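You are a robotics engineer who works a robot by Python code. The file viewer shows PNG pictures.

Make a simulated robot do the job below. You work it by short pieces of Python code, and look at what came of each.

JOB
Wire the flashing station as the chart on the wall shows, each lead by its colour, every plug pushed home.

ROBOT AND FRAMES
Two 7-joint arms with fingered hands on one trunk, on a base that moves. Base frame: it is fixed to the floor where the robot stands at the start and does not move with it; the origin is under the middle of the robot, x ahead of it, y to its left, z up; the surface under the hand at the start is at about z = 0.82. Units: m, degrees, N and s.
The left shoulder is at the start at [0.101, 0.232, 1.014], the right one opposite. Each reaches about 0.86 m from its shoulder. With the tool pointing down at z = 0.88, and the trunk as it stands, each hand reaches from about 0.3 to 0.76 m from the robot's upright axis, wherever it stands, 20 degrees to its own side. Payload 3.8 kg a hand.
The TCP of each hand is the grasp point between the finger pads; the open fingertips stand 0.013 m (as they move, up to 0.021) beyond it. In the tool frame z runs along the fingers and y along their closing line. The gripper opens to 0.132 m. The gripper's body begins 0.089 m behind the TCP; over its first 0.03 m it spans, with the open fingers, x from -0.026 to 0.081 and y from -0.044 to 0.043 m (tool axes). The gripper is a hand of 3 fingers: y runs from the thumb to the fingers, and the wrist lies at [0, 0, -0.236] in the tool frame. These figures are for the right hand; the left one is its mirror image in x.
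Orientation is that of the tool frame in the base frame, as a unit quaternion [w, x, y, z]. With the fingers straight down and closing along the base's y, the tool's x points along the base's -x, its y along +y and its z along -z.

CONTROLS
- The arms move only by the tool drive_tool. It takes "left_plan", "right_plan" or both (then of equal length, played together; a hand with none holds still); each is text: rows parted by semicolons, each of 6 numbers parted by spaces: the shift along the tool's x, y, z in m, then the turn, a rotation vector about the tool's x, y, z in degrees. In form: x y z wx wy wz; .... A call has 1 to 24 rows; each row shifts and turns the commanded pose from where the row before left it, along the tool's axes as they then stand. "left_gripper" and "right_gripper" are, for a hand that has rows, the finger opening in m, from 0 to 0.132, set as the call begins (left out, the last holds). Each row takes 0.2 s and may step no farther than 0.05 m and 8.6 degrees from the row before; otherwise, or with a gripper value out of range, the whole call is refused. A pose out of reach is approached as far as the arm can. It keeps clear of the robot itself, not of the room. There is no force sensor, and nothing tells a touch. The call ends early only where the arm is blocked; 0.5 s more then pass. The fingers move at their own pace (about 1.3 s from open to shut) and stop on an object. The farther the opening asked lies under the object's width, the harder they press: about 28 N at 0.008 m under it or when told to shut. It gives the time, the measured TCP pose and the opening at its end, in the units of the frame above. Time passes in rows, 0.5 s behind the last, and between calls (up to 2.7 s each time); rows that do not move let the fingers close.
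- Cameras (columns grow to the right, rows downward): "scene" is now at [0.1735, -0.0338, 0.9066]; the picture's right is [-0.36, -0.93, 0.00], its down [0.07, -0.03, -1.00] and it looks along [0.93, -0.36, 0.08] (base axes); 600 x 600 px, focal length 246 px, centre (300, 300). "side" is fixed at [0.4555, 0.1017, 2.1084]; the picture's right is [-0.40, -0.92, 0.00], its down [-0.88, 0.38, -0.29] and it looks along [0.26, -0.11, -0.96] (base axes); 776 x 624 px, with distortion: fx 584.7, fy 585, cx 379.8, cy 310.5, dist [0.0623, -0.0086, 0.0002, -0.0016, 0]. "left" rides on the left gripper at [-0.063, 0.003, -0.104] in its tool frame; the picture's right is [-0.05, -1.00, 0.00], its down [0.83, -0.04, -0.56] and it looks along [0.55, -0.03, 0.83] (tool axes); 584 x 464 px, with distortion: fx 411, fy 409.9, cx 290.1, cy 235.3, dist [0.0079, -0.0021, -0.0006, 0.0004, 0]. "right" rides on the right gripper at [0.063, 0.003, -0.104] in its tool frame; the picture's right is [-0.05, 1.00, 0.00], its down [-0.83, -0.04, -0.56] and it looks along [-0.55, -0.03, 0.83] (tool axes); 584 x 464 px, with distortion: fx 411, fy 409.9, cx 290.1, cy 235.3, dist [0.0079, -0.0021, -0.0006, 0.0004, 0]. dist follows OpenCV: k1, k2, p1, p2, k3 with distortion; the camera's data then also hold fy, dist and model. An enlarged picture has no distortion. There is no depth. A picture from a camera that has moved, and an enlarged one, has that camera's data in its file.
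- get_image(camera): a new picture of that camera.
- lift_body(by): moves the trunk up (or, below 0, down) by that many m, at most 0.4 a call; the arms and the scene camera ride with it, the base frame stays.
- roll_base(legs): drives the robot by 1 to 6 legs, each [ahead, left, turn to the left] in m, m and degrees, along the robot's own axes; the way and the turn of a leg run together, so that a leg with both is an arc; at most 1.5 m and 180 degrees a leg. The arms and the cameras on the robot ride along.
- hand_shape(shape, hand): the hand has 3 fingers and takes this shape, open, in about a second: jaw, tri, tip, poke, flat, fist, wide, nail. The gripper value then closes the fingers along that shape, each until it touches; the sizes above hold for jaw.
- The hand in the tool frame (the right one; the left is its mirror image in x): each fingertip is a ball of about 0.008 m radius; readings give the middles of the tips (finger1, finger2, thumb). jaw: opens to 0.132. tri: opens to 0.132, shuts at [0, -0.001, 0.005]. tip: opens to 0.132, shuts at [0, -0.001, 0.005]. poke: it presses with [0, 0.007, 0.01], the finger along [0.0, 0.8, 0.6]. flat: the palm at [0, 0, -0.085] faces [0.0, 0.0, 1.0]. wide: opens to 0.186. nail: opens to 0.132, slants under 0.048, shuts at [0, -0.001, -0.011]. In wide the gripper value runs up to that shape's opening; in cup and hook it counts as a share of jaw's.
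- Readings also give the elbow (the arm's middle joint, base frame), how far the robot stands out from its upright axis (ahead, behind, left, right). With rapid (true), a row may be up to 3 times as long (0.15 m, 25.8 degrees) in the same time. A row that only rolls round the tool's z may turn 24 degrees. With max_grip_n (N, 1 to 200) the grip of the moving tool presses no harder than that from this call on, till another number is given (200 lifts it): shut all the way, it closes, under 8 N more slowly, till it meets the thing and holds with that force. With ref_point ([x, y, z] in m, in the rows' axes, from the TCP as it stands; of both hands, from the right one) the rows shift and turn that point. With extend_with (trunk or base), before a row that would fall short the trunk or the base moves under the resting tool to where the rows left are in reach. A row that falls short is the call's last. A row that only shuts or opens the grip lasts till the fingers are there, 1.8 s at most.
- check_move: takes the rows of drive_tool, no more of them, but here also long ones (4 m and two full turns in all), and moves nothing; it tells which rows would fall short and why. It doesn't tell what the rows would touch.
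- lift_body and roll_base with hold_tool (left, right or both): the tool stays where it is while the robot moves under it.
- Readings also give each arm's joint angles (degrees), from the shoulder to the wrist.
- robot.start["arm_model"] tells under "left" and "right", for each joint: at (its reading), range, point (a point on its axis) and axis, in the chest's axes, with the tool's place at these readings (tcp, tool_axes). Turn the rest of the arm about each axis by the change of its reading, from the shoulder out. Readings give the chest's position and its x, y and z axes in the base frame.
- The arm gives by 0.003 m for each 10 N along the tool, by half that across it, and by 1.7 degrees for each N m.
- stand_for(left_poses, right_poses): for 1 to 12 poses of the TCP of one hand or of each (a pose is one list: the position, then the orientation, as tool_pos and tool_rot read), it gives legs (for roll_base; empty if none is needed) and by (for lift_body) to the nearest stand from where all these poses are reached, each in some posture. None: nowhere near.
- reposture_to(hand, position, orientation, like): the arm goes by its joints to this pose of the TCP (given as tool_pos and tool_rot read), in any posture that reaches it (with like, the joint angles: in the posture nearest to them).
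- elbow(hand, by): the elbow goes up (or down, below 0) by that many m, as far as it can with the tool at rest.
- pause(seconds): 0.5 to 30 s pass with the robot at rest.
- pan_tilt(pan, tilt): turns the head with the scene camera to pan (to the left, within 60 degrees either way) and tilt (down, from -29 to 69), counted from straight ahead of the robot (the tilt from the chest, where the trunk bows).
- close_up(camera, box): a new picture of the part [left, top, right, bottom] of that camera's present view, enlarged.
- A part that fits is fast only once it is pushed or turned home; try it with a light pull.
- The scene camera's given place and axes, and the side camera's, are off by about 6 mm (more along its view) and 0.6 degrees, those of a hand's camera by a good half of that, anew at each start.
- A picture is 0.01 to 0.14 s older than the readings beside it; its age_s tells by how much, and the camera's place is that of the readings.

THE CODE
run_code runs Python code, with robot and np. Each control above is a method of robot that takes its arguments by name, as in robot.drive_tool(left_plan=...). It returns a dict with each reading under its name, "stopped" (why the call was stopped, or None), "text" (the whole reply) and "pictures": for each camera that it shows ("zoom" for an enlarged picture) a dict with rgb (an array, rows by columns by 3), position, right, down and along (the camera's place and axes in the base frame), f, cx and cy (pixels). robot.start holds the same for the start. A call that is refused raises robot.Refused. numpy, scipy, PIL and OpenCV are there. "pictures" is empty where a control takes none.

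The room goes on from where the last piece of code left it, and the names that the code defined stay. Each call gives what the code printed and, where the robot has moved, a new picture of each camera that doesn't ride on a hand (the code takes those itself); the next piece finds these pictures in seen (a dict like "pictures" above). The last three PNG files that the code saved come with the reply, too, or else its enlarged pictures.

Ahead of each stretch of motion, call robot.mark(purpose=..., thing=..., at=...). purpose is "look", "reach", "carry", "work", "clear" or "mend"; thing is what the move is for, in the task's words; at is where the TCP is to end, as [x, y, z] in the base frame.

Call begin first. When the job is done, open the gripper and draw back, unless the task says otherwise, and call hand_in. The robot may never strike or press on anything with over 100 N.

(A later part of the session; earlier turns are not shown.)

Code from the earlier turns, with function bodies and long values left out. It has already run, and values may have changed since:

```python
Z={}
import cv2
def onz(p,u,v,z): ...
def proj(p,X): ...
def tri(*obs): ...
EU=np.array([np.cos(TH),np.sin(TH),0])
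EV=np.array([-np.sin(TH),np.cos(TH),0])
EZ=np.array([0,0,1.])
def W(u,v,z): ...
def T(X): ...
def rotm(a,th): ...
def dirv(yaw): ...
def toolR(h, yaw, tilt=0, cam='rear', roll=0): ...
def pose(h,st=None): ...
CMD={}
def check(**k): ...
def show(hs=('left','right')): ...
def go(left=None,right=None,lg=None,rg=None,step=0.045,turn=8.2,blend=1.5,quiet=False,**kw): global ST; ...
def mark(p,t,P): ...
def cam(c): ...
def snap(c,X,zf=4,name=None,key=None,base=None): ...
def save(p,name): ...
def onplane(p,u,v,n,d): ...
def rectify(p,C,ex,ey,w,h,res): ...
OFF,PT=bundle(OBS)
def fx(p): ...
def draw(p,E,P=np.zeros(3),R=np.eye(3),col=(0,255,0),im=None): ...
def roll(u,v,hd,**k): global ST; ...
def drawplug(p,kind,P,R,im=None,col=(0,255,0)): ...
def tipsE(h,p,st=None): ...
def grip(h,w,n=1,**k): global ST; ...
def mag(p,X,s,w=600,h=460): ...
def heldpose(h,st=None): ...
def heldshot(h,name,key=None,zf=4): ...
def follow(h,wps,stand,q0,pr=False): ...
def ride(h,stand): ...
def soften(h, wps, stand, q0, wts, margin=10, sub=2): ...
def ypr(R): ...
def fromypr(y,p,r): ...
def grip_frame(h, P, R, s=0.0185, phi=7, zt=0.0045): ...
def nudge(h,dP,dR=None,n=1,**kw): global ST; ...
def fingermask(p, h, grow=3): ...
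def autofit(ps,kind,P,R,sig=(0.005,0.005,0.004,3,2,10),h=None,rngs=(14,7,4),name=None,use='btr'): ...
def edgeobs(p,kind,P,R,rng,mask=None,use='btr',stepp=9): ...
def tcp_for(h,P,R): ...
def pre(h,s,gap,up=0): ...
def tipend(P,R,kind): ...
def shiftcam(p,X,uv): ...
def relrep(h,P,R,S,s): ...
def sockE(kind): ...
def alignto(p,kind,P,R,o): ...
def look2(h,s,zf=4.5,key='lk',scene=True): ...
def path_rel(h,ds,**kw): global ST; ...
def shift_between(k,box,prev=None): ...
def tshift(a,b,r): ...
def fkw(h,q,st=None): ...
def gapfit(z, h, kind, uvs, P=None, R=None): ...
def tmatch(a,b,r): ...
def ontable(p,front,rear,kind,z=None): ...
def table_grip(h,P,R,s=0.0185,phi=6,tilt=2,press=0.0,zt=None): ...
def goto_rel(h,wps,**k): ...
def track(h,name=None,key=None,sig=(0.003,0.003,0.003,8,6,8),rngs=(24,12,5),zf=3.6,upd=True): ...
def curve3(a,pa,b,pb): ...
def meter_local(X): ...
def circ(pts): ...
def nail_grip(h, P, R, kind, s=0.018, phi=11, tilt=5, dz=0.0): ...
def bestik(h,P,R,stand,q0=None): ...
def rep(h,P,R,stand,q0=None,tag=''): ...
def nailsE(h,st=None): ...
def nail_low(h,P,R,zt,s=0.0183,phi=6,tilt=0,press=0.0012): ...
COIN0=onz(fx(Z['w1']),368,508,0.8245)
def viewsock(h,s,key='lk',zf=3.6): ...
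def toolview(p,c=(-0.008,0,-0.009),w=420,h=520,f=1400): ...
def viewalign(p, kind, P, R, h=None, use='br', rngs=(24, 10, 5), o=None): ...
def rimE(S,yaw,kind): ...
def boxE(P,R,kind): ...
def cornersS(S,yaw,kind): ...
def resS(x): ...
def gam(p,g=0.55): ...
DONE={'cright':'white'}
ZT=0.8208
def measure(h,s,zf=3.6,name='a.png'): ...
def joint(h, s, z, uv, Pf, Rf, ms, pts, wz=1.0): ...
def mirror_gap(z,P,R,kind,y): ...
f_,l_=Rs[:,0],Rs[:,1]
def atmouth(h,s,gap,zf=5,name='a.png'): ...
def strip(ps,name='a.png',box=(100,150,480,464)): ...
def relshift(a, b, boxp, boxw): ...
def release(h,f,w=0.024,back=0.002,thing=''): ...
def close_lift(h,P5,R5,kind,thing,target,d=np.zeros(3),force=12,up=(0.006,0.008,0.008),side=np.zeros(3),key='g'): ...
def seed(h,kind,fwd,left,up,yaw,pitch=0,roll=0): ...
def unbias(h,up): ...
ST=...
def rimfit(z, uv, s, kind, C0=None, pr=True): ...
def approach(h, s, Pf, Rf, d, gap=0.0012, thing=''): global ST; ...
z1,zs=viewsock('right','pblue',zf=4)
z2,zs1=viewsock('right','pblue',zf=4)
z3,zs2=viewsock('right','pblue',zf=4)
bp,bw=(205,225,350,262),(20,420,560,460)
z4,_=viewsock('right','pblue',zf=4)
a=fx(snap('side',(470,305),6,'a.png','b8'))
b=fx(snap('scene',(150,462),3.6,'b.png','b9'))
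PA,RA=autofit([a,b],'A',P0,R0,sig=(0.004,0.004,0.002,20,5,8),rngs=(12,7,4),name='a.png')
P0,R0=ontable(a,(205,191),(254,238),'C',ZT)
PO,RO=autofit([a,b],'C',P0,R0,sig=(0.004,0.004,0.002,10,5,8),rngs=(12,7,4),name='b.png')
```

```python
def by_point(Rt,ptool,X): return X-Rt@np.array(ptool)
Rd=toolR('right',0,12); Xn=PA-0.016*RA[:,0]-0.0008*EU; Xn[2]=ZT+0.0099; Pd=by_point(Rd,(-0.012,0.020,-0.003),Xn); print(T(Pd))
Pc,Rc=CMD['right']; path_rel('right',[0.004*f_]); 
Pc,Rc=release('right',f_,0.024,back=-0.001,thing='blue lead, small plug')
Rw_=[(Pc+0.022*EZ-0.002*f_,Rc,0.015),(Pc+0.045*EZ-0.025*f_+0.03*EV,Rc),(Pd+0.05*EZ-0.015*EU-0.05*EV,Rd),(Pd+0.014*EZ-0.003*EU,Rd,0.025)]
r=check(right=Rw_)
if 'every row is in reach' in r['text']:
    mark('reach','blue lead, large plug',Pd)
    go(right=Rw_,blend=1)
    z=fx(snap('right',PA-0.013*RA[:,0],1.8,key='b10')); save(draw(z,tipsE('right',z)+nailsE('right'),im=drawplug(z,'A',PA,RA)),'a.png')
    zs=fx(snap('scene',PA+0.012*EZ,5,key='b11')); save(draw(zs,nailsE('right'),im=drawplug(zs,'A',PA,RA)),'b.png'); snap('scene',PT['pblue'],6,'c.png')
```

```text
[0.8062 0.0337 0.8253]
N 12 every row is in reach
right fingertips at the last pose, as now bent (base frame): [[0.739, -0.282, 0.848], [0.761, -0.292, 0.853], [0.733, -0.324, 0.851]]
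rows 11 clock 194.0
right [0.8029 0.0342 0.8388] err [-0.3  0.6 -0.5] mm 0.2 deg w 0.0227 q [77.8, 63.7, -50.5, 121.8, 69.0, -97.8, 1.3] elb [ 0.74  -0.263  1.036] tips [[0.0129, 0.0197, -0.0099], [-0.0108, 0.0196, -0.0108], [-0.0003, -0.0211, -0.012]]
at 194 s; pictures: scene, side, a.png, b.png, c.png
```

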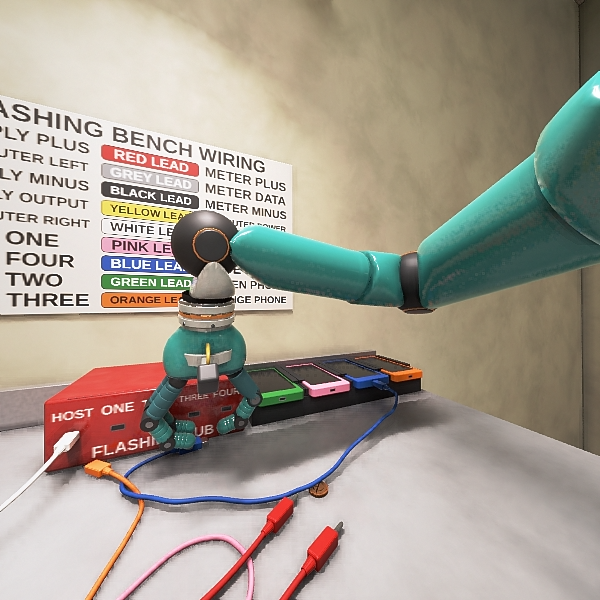

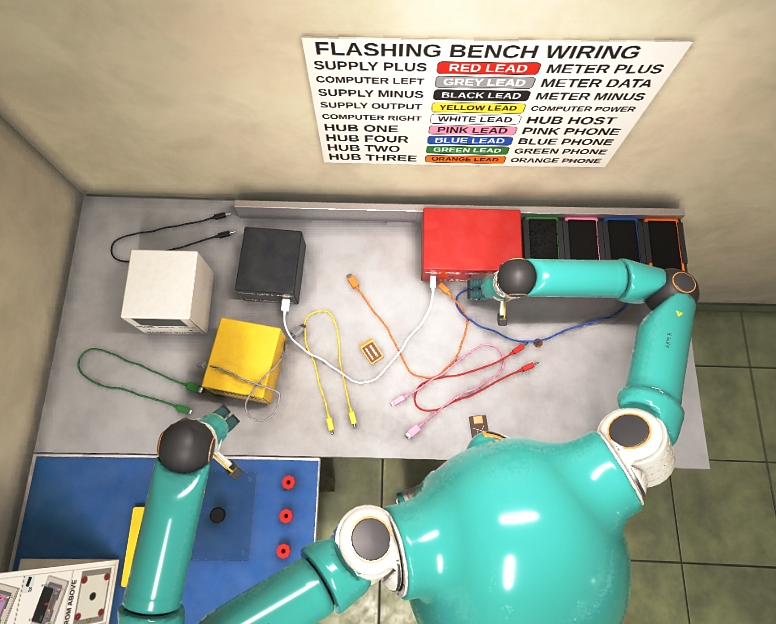

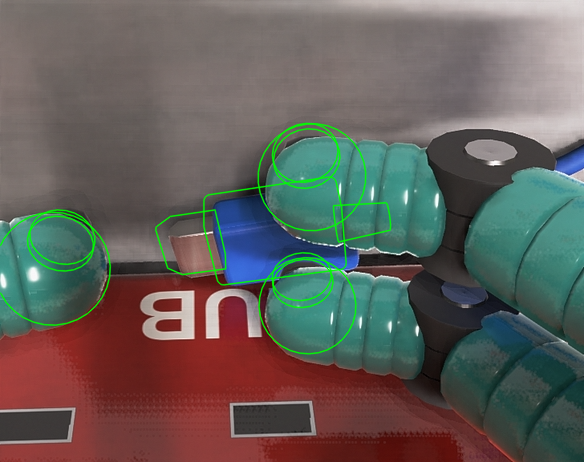

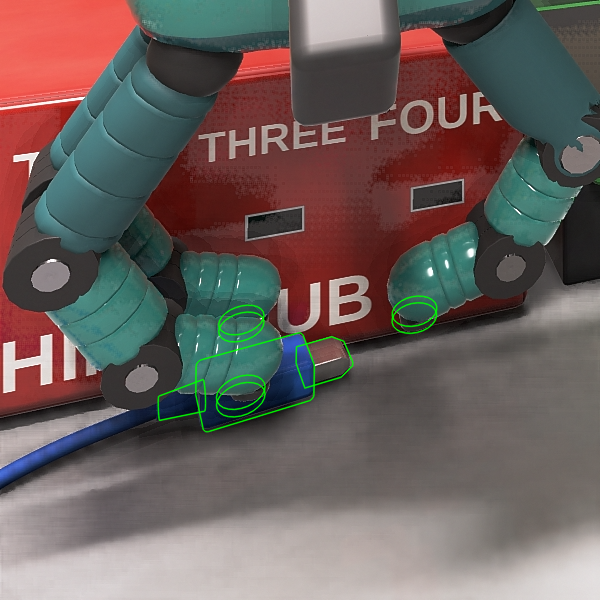

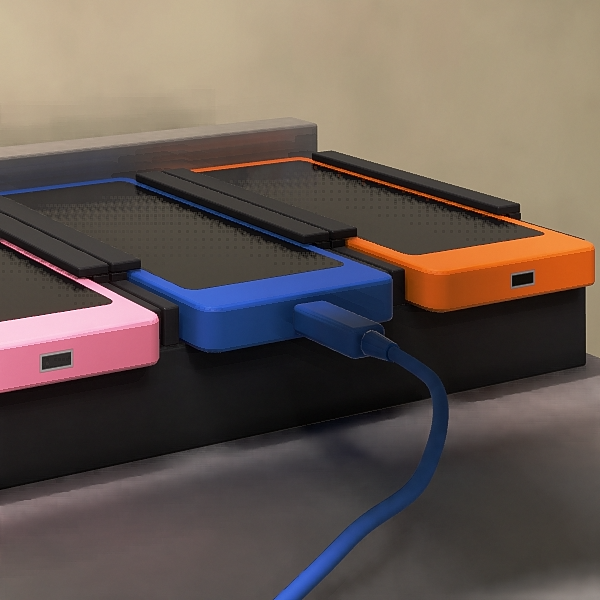

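```python
Pd2=Pd+0.001*EV+0.0005*EU-0.0008*EZ
mark('work','blue lead, large plug: slide it clear of the hub',Pd2-0.066*EU-0.018*EV)
goto_rel('right',[(Pd2+0.003*EZ,Rd,0.008),(Pd2,Rd,0.003),(Pd2-0.008*EU,Rd,0.005),(Pd2-0.066*EU-0.018*EV,Rd,0.012)],blend=0.3)
z=fx(snap('right',(330,270),1.5,'a.png',key='b12')); zs=fx(snap('scene',Pd2-0.05*EU+0.012*EZ,3.5,'b.png',key='b13'))
```

```text
rows 10 clock 196.5
right [0.7406 0.0168 0.8248] err [-0.4  0.7 -0.1] mm 0.4 deg w 0.0227 q [73.4, 65.0, -51.0, 134.4, 66.8, -99.6, 11.6] elb [ 0.731 -0.279  1.028] tips [[0.0129, 0.0197, -0.0099], [-0.0108, 0.0196, -0.0108], [-0.0003, -0.0211, -0.012]]
at 196 s; pictures: scene, side, a.png, b.png
```

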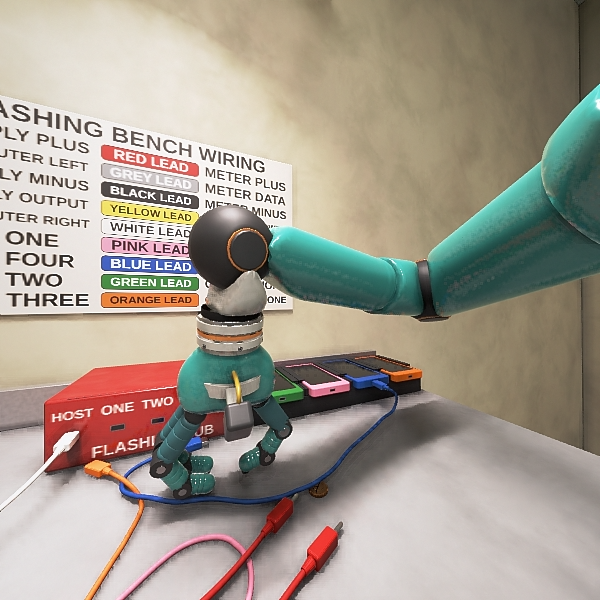

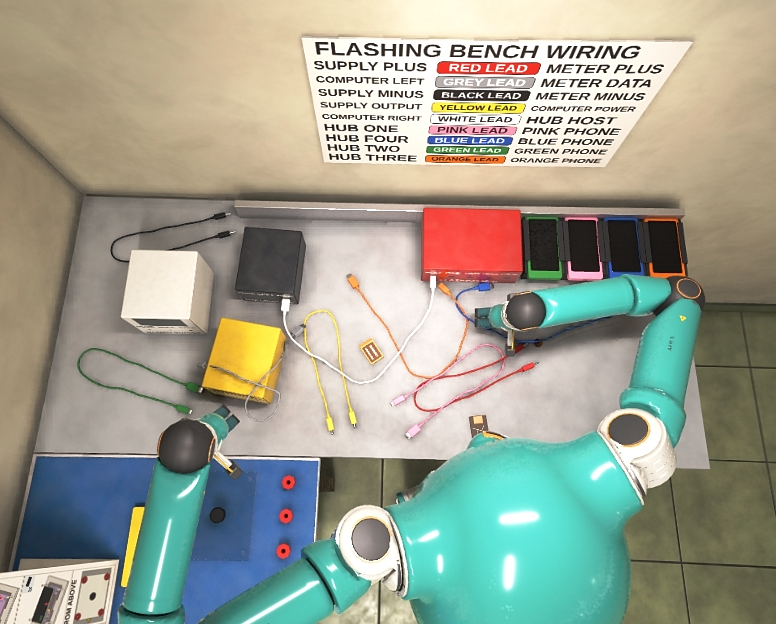

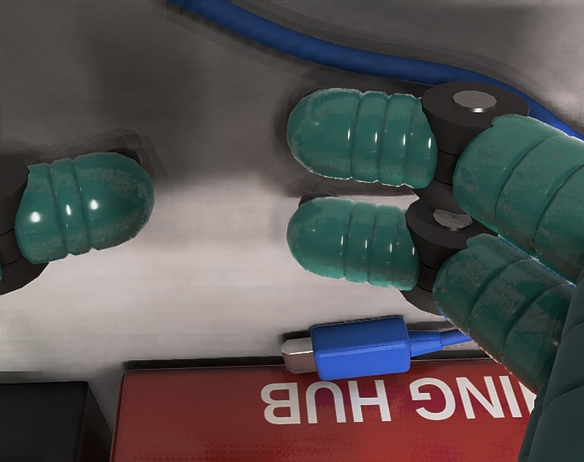

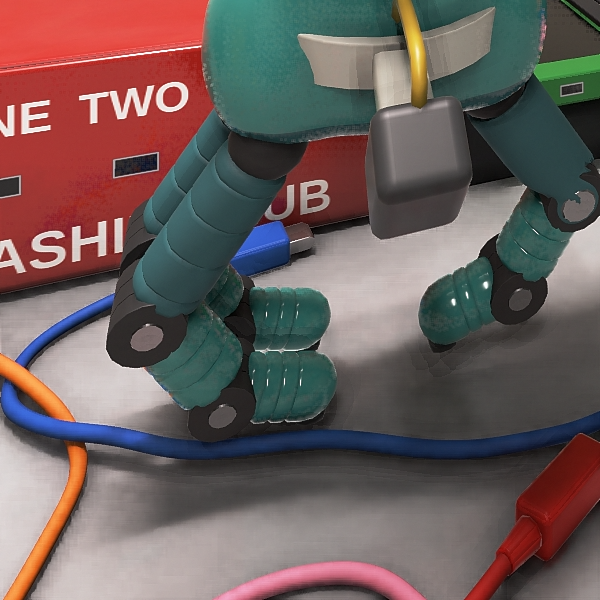

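```python
Pc,Rc=CMD['right']; Gk=W(0.7255,0.066,ZT+0.008); Rk=toolR('right',56)
Pk=by_point(Rk,(0,0,-0.0112),Gk+0.0012*EZ)
mark('reach','blue lead, cable',Pk)
go(right=[(Pc+0.018*EZ+0.003*EU,toolR('right',8,8),0.02),(Pk+0.028*EZ,toolR('right',45)),(Pk+0.016*EZ,Rk,0.015)],rg=0.018,blend=1)
z=fx(snap('right',Gk,1.8,key='b14')); zs=fx(snap('scene',Gk+0.01*EZ,4,key='b15')); save(z,'a.png'); save(zs,'b.png')
```

```text
rows 9 clock 198.8
right [0.7249 0.0677 0.8362] err [-0.6  1.7  1.4] mm 0.1 deg w 0.0179 q [82.9, 58.4, -54.9, 123.2, 81.1, -98.0, -45.1] elb [ 0.753 -0.231  1.037] tips [[0.0121, 0.0174, -0.0105], [-0.011, 0.0176, -0.0108], [-0.0005, -0.0182, -0.0118]]
at 199 s; pictures: scene, side, a.png, b.png
```

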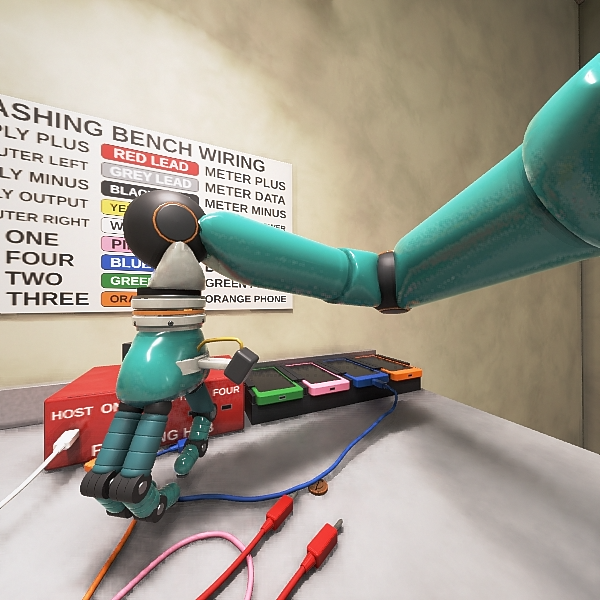

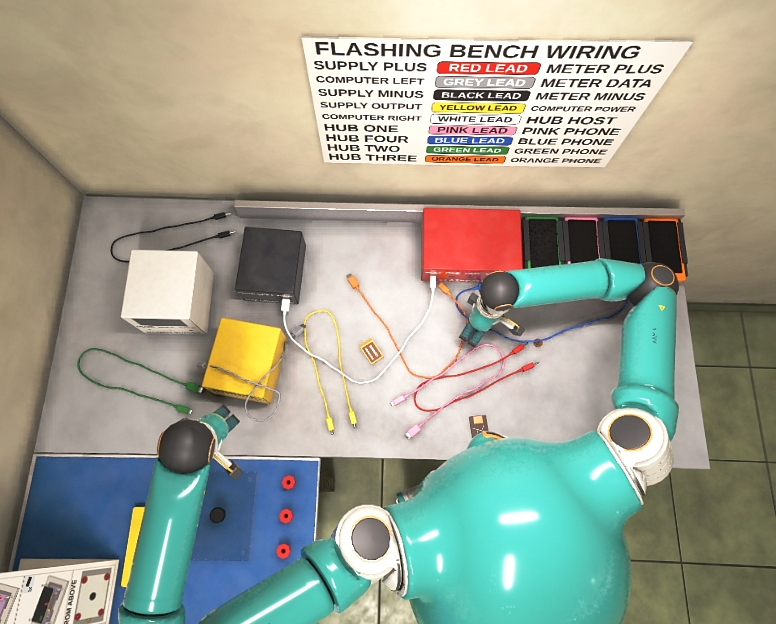

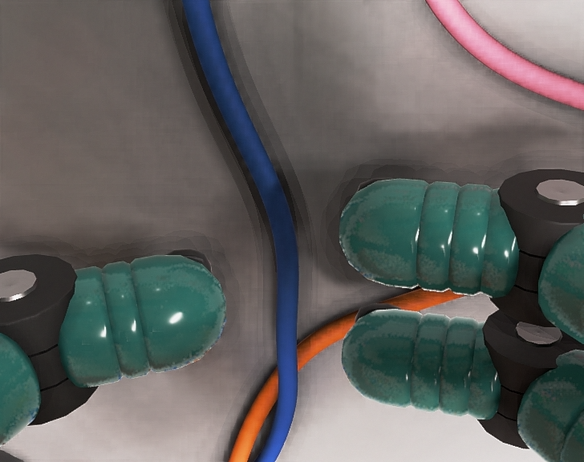

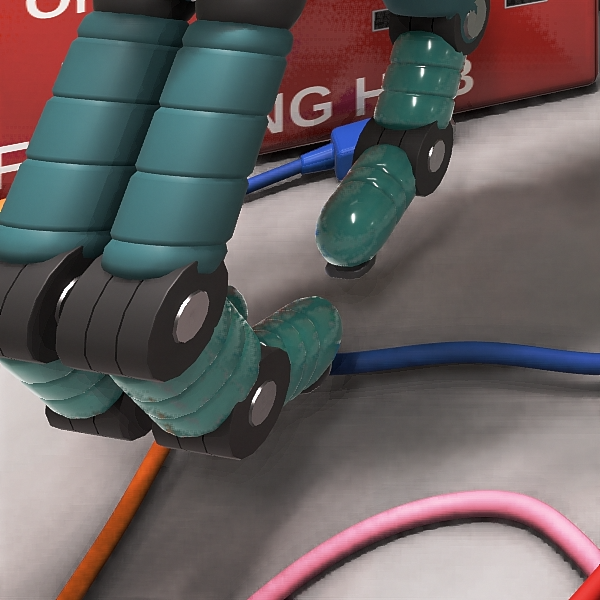

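```python
G=curve3(z,[(200,30),(222,90),(250,145),(275,200)],zs,[(600,364),(540,357),(480,352),(430,354),(380,360),(340,364),(300,366)])
Pm,Rm=pose('right'); st2=dict(ST); Pk2=Pm.copy(); Pk2[2]=ZT-0.003; Pk2=Pk2-0.003*dirv(56); st2['right_tool_pos']=Pk2
save(draw(z,nailsE('right',st2)),'a.png')
```

```text
[0.7125 0.0307 0.8285] 0.6
[0.7159 0.0398 0.8285] 0.5
[0.7181 0.0496 0.829 ] 0.8
[0.7209 0.06   0.8295] 0.8
at 199 s; pictures: a.png
```

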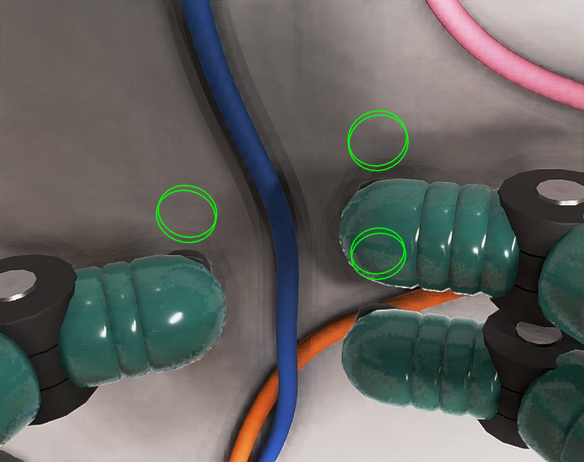

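```python
Pk2[2]=ZT-0.0025; Pk2=Pk2+0.001*dirv(-34)
goto_rel('right',[(Pk2,toolR('right',60),0.009)],blend=0.3,quiet=True)
grip('right',0.0,n=3,max_grip_n=12)
mark('carry','blue lead, cable',W(0.64,0.0,0.85))
go(right=[(W(0.72,0.06,0.85),toolR('right',60),0.015),(W(0.70,0.035,0.905),toolR('right',55),0.025),(W(0.675,0.01,0.91),toolR('right',45),0.025)],blend=1)
save(cam('right'),'a.png'); snap('scene',W(0.75,0.06,0.85),2.2,'b.png');
```

```text
right [0.7254 0.0631 0.816 ] err [ 0.8  0.1 -0.9] mm 0.3 deg w 0.0 q [80.9, 58.7, -56.3, 123.5, 78.7, -96.2, -49.8] elb [ 0.747 -0.231  1.028] tips [[0.0122, 0.004, -0.0115], [-0.0122, 0.0049, -0.0112], [-0.0004, -0.0078, -0.0122]]
rows 8 clock 203.6
right [0.6757 0.0074 0.9095] err [ 0.7 -2.6 -0.5] mm 0.1 deg w 0.0 q [88.6, 72.0, -49.3, 138.9, 97.0, -97.9, -26.8] elb [ 0.74  -0.277  1.098] tips [[0.0118, 0.0029, -0.0111], [-0.0118, 0.003, -0.0111], [-0.0004, -0.0078, -0.0122]]
at 204 s; pictures: scene, side, a.png, b.png
```

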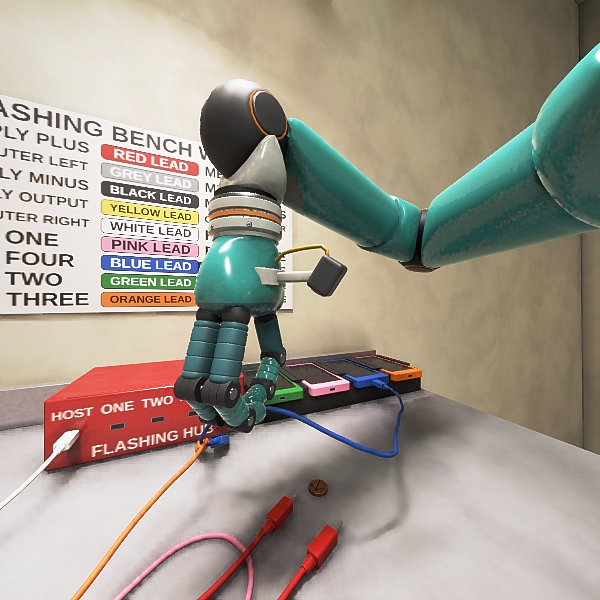

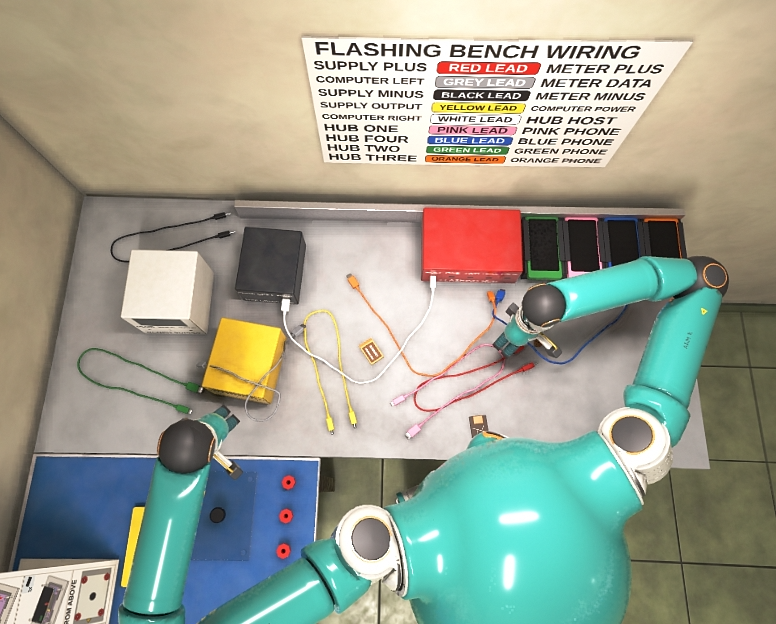

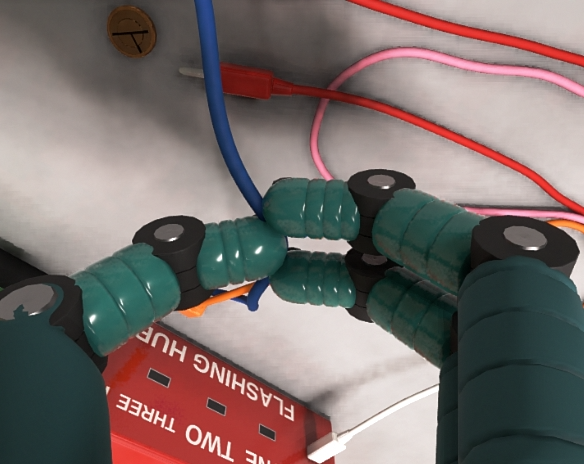

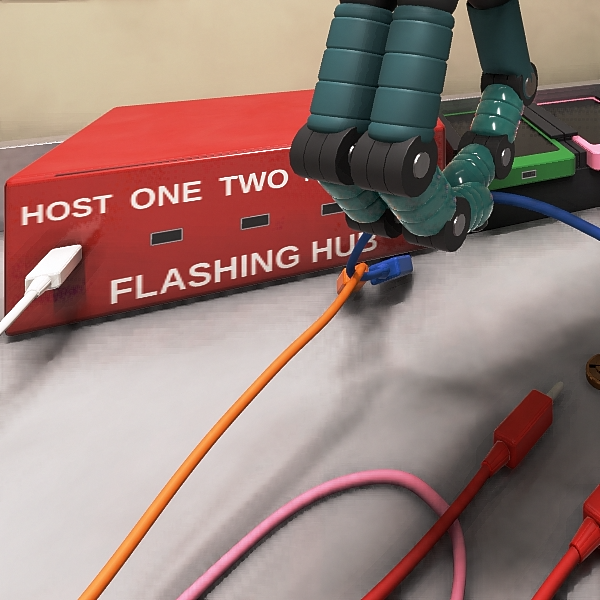

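```python
a=fx(snap('side',(497,305),6,'a.png','b16')); b=fx(snap('scene',(213,432),6,'b.png','b17')); save(mag(a,(388,290),2.2,700,600),'c.png')
```

```text
at 204 s; pictures: a.png, b.png, c.png
```

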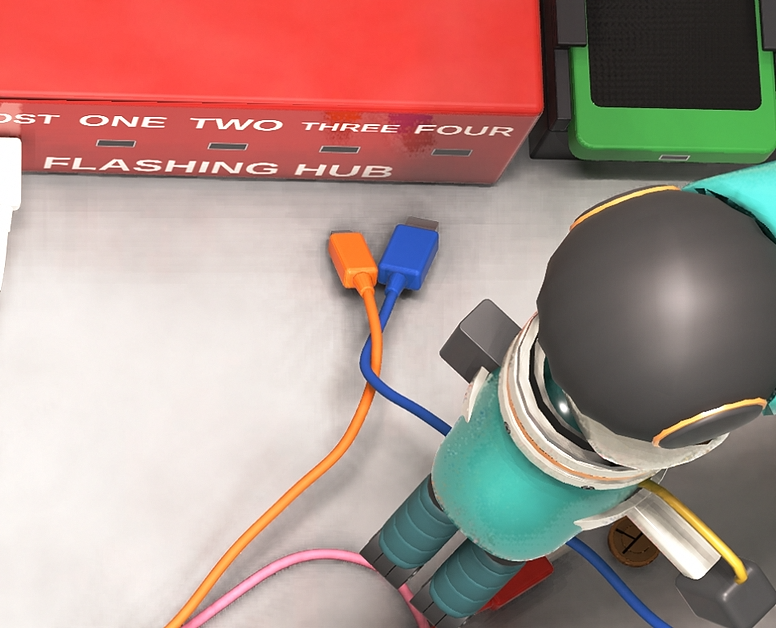

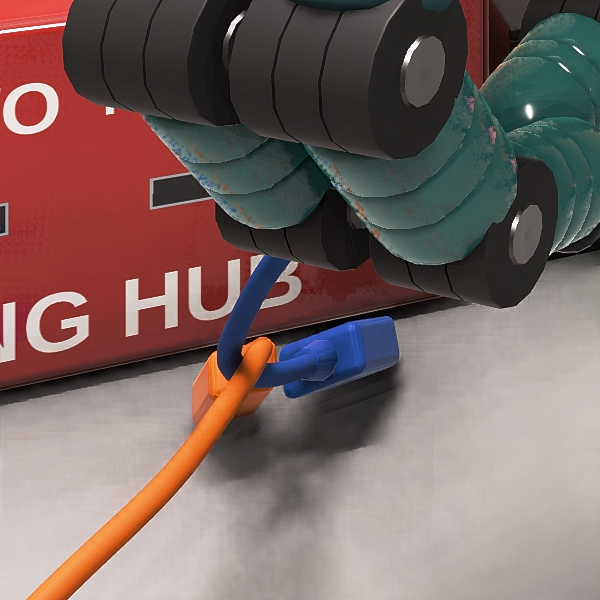

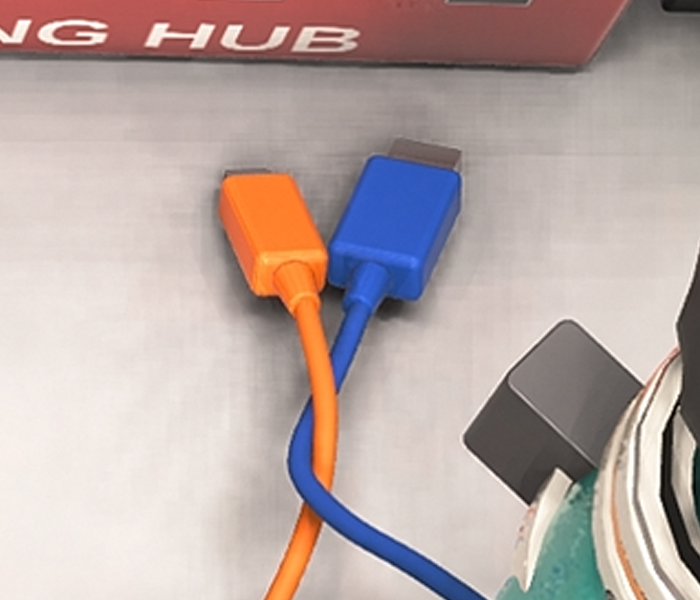

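```python
Rw_=[(W(0.71,-0.01,0.98),toolR('right',40,0)),(W(0.735,-0.05,1.06),toolR('right',25,0))]
r=check(right=Rw_)
if 'every row is in reach' in r['text']:
    go(right=Rw_,step=0.025,blend=1.5)
    b=fx(snap('scene',W(0.77,-0.02,0.90),2.5,'a.png','b18')); a=fx(snap('right',(290,232),1.0,'b.png','b19'))
```

```text
N 6 every row is in reach
right fingertips at the last pose, as now bent (base frame): [[0.634, -0.35, 1.072], [0.658, -0.35, 1.072], [0.646, -0.361, 1.073]]
rows 9 clock 205.8
right [ 0.7339 -0.0508  1.0612] err [-1.1 -0.8  1.2] mm 0.3 deg w 0.0 q [105.2, 87.1, -45.3, 122.3, 117.5, -108.4, -27.3] elb [ 0.695 -0.329  1.191] tips [[0.0118, 0.0029, -0.0111], [-0.0118, 0.003, -0.0111], [-0.0004, -0.0078, -0.0122]]
at 206 s; pictures: scene, side, a.png, b.png
```

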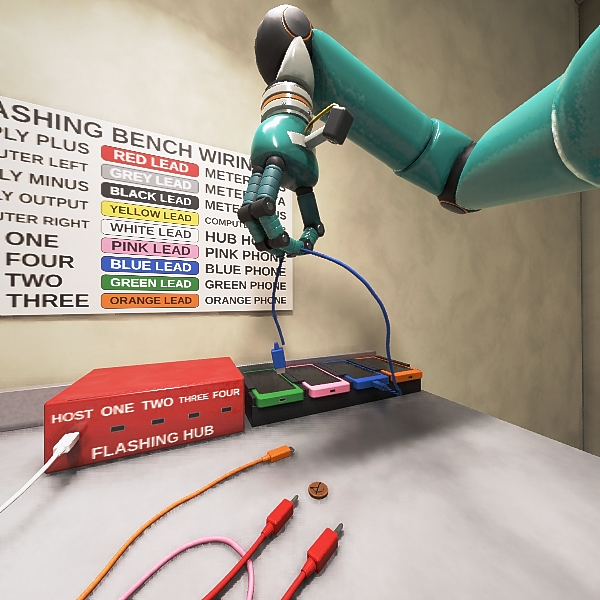

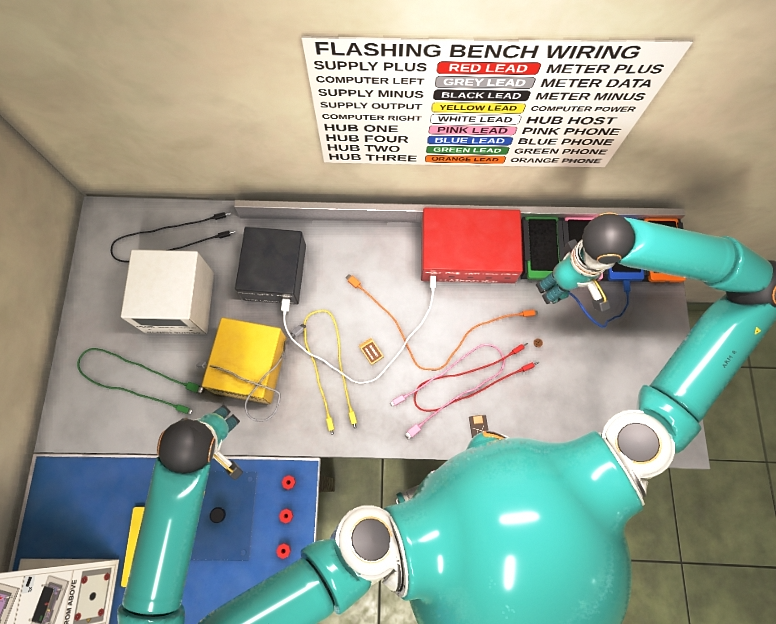

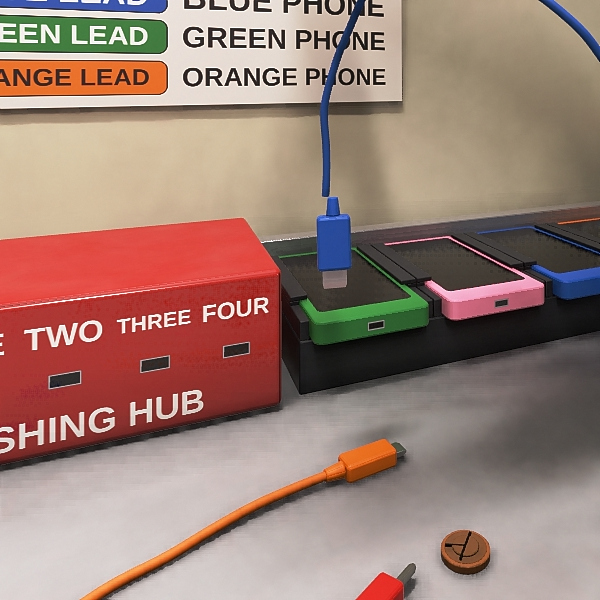

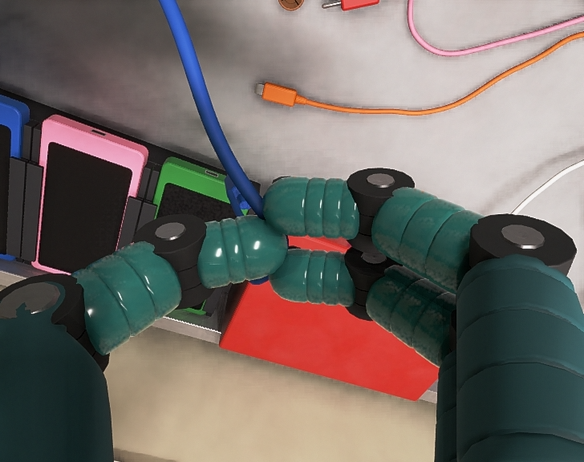

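```python
X,e=tri((a,237,200),(b,334,250)); print(T(X),e); Xt=onplane(b,334,285,EU,EU@X); Pm,Rm=pose('right'); off=T(Xt-Pm); print('tip',T(Xt),off)
tip=np.array([0.782,-0.165,ZT+0.001]); h0=tip-off
Rw_=[(W(*(h0+[-0.005,0.01,0.03])),toolR('right',22)),(W(*h0),toolR('right',20)),(W(0.70,-0.195,0.965),toolR('right',18,-10)),(W(0.645,-0.205,0.90),toolR('right',15,-22)),(W(0.618,-0.21,0.855),toolR('right',12,-27))]
r=check(right=Rw_)
if 'every row is in reach' in r['text']:
    mark('carry','blue lead, cable',Rw_[-1][0])
    go(right=Rw_,step=0.025,blend=1)
    save(cam('right'),'a.png'); b=fx(snap('scene',W(0.74,-0.17,0.84),3.5,'b.png','b18'))
```

```text
[ 0.8178 -0.0533  0.9128] [0.0035036311933526816, 0.003503631193352736]
tip [ 0.8178 -0.0497  0.8937] [ 0.0839  0.0012 -0.1675]
N 10 every row is in reach
right fingertips at the last pose, as now bent (base frame): [[0.468, -0.445, 0.871], [0.489, -0.45, 0.86], [0.476, -0.459, 0.866]]
rows 15 clock 211.6
right [ 0.6178 -0.2092  0.8572] err [-0.2  0.8  2.2] mm 0.1 deg w 0.0 q [72.2, 114.9, -67.7, 137.3, 113.2, -80.2, -43.9] elb [ 0.588 -0.414  1.203] tips [[0.0118, 0.0029, -0.0111], [-0.0118, 0.003, -0.0111], [-0.0004, -0.0078, -0.0122]]
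at 212 s; pictures: scene, side, a.png, b.png
```

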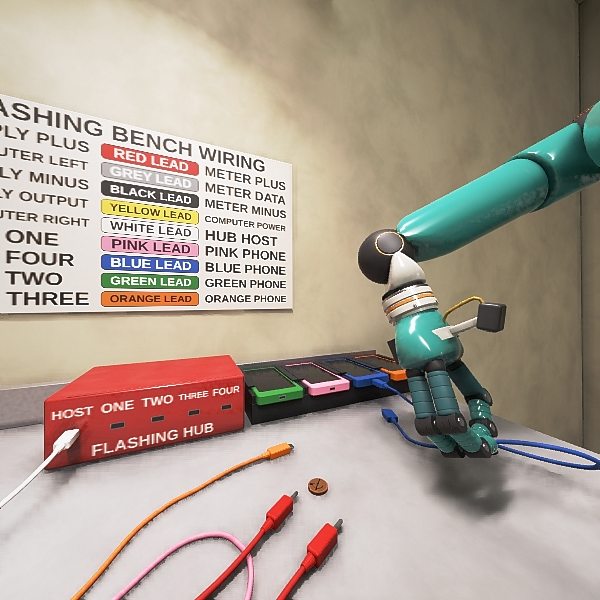

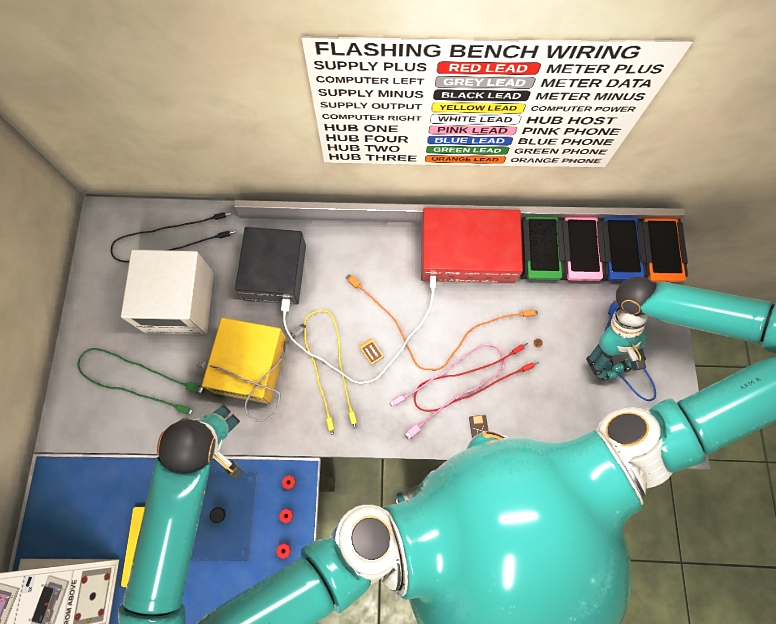

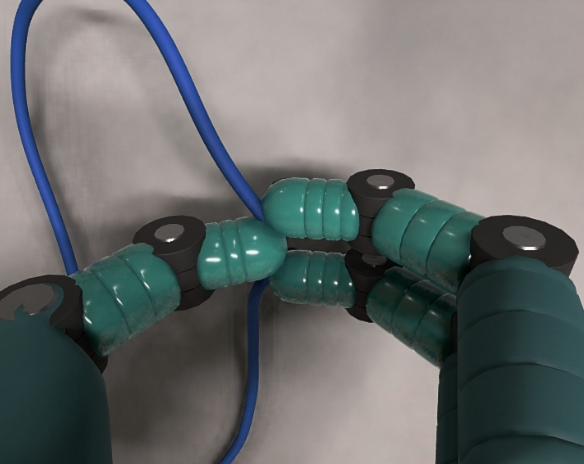

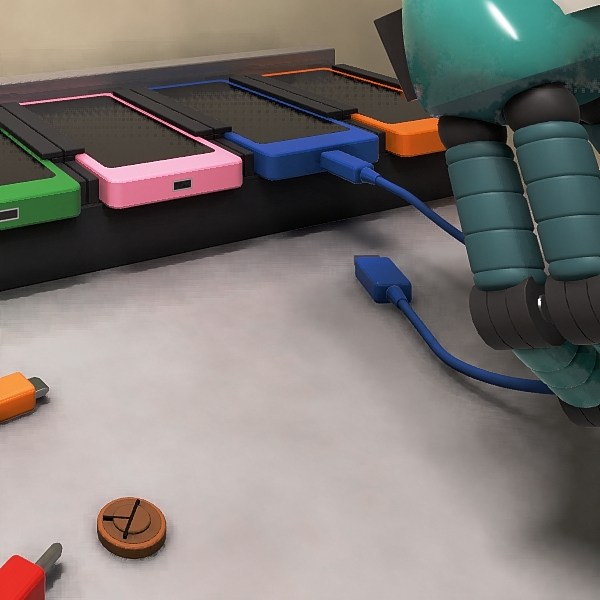

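```python
go(right=[(W(0.612,-0.195,0.842),toolR('right',34,-27))],step=0.015,quiet=True)
Pc,Rc=release('right',np.zeros(3),0.028,thing='blue lead, cable')
a=fx(snap('side',(538,343),6,key='c1')); 
def coinfit(p,uv,r=40):
    x0,y0=int(uv[0]-r),int(uv[1]-r); im=p['rgb'][y0:y0+2*r,x0:x0+2*r].astype(int); m=((im[...,0]-im[...,2])>25)&(im[...,0]<215)&(im[...,1]>0.45*im[...,0])
    m=cv2.morphologyEx(m.astype(np.uint8),cv2.MORPH_CLOSE,np.ones((7,7),np.uint8)); n,lab,stt,cen=cv2.connectedComponentsWithStats(m); i=1+stt[1:,4].argmax(); return cen[i]+[x0,y0]
C1=onz(a,*coinfit(a,proj(a,W(0.6885,-0.0668,0.824))),0.8235); print('coin',T(C1))
def coinview(p,C,r=0.014,res=0.0001):
    im,xs,ys=rectify(p,np.array([C[0],C[1],ZT+0.0035]),-EV,-EU,2*r,2*r,res); return im
save(np.hstack([coinview(fx(Z['w1']),COIN0),coinview(fx(Z['w2']),COIN0),coinview(a,C1),coinview(b,C1)]),'a.png')
```

```text
coin [ 0.6896 -0.0672  0.8235]
at 215 s; pictures: scene, side, a.png
```

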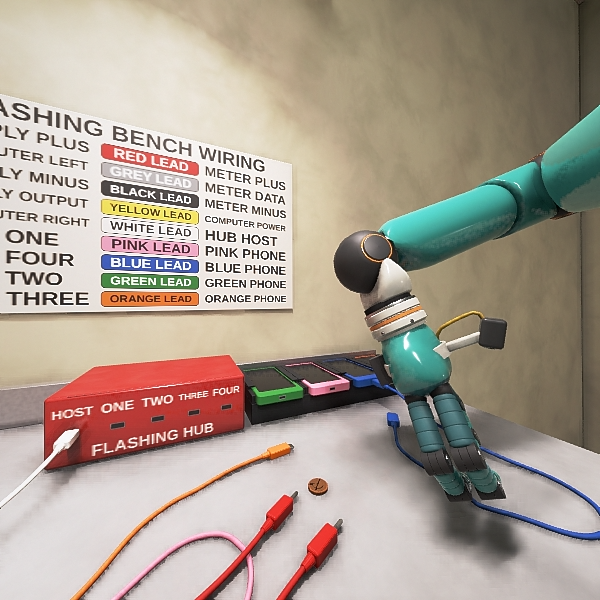

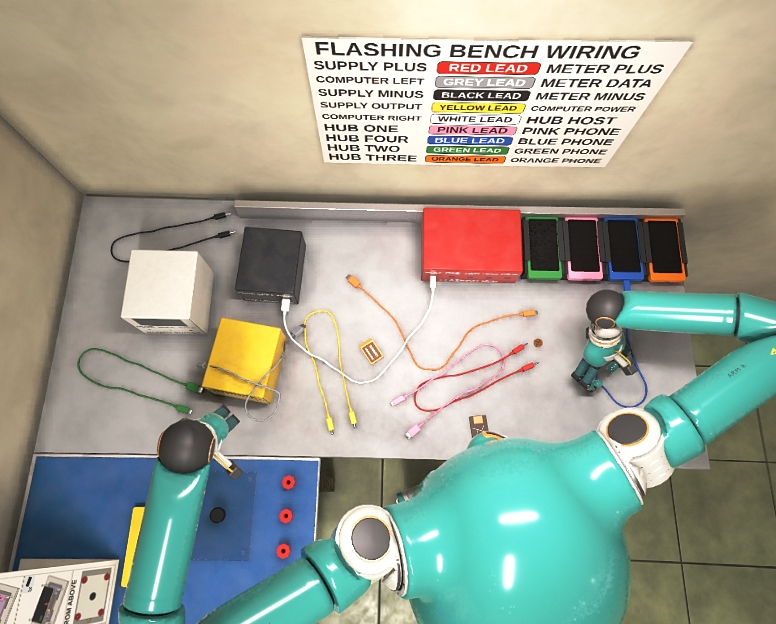

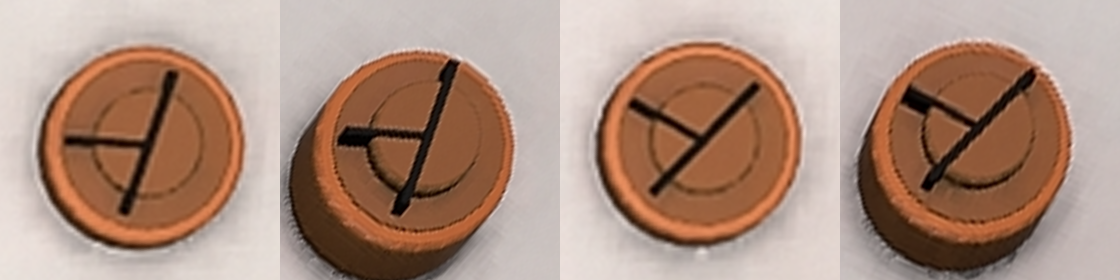

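```python
Rk=toolR('right',-70); Pk=by_point(Rk,(0,0.003,0),np.array([C1[0],C1[1],ZT-0.0027]))
mark('mend','coin',Pk)
Rw_=[(Pc-0.035*Rc[:,2],Rc,0.025),(W(0.69,-0.14,0.90),toolR('right',-10,-8)),(Pk+0.058*EU+0.045*EZ,Rk)]
r=check(right=Rw_)
if 'every row is in reach' in r['text']:
    go(right=Rw_,blend=1.5,rg=0.017,quiet=True)
    roll(0.235,0.056,20.3)
    go(right=[(Pk+0.016*EZ,Rk,0.02)])
    z=fx(snap('right',C1,1.8,key='c2')); st2=dict(ST); st2['right_tool_pos']=pose('right')[0]-0.016*EZ; save(draw(z,nailsE('right',st2)),'a.png')
    b=fx(snap('scene',W(0.74,-0.17,0.84),3.5,'b.png','b18'))
```

```text
N 17 every row is in reach
right fingertips at the last pose, as now bent (base frame): [[0.671, -0.364, 0.875], [0.669, -0.388, 0.875], [0.624, -0.372, 0.876]]
base [ 0.235  0.054 20.4  ] None
rows 4 clock 221.0
right [ 0.6852 -0.0675  0.8331] err [-1.6  0.7 -1. ] mm 0.3 deg w 0.0163 q [82.7, 89.2, -64.9, 132.1, 87.7, -78.9, 64.8] elb [ 0.629 -0.359  1.131] tips [[0.0126, 0.0158, -0.0111], [-0.0117, 0.0166, -0.0105], [0.0004, -0.017, -0.012]]
at 221 s; pictures: scene, side, a.png, b.png
```

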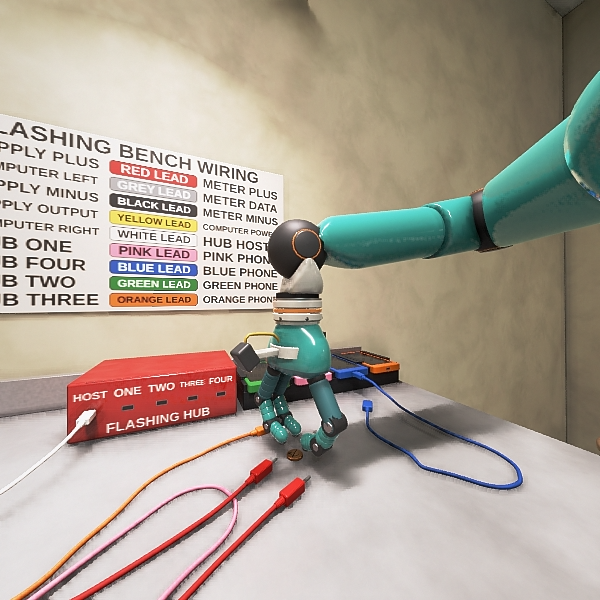

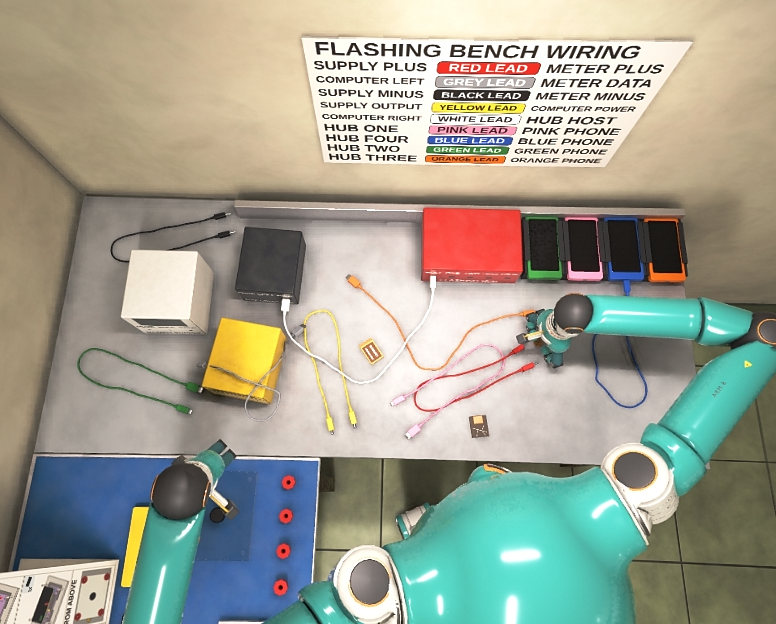

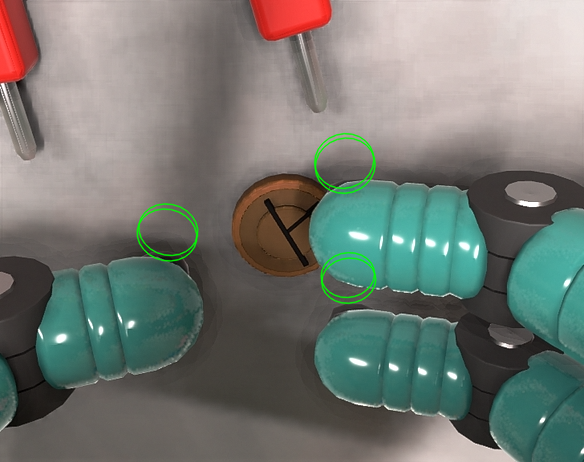

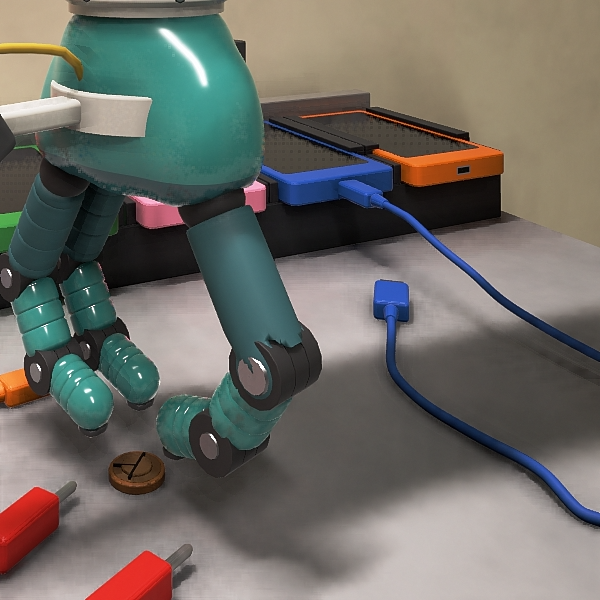

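```python
PA,RA=ontable(b,(392,283),(390,306),'A',ZT); print(T(PA),ypr(RA))
a=fx(snap('side',(600,325),6,key='b20')); 
Pk=pose('right')[0]; Pk[2]=ZT-0.0027
goto_rel('right',[(Pk+0.0005*dirv(20),Rk,0.009)],blend=0.3,quiet=True)
grip('right',0.0,n=4,max_grip_n=5); z=fx(snap('right',(290,250),2.2,'a.png',key='c3'))
Pc,Rc=CMD['right']; Rn=rotm(EZ,np.radians(24.5))@Rc; Cn=Pc+Rc@[0,0.003,0]+(COIN0-C1)*[1,1,0]
mark('mend','coin',by_point(Rn,(0,0.003,0),Cn))
go(right=[(by_point(Rn,(0,0.003,0),Cn),Rn)],step=0.016,turn=6,quiet=True)
Pc,Rc=release('right',np.zeros(3),0.026,thing='coin')
Pg,Rg=nail_low('right',PA,RA,ZT,s=0.0183,phi=7)
mark('reach','blue lead, large plug',Pg)
go(right=[(Pc+0.02*EZ,Rc,0.015),(Pg+0.04*EZ-0.02*EU+0.01*EV,Rg),(Pg+0.024*EZ,Rg)],blend=1)
z=fx(snap('right',PA-0.013*RA[:,0],2.6,key='b21')); P1,R1=autofit(z,'A',PA,RA,h='right',sig=(0.005,0.005,0.0002,2,1,10),rngs=(30,14,5),name='b.png'); print(T(P1),ypr(R1))
a=fx(snap('side',(565,350),6,key='c4')); bb=fx(snap('scene',COIN0,6,key='c5')); save(np.hstack([coinview(fx(Z['w2']),COIN0,0.02),coinview(bb,COIN0,0.02)]),'c.png')
```

```text
[ 0.7667 -0.2426  0.8258] [-41.6617   0.       0.    ]
right [ 0.6864 -0.0679  0.8191] err [-0.9  0.2 -0. ] mm 0.3 deg w 0.0 q [81.0, 88.1, -65.8, 131.6, 85.2, -77.6, 64.6] elb [ 0.63  -0.352  1.12 ] tips [[0.0114, 0.0045, -0.0121], [-0.0123, 0.0049, -0.0124], [0.0, -0.0083, -0.0126]]
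rows 6 clock 228.3
right [ 0.7549 -0.2312  0.8385] err [ 1.9 -0.7 -2.1] mm 0.1 deg w 0.0249 q [72.1, 110.6, -66.4, 116.3, 99.2, -66.1, -9.1] elb [ 0.543 -0.408  1.189] tips [[0.0124, 0.0213, -0.0112], [-0.0116, 0.0218, -0.011], [0.0, -0.022, -0.0122]]
auto dx [3.09 2.06 0.13] [-0.1 -0.1  1.5] sd [0.18 0.12 0.2 ] [1.2 0.6 0.3] n 103 in 61
[ 0.7703 -0.2431  0.8259] [-40.1357  -0.1078  -0.0912]
at 228 s; pictures: scene, side, a.png, b.png, c.png
```

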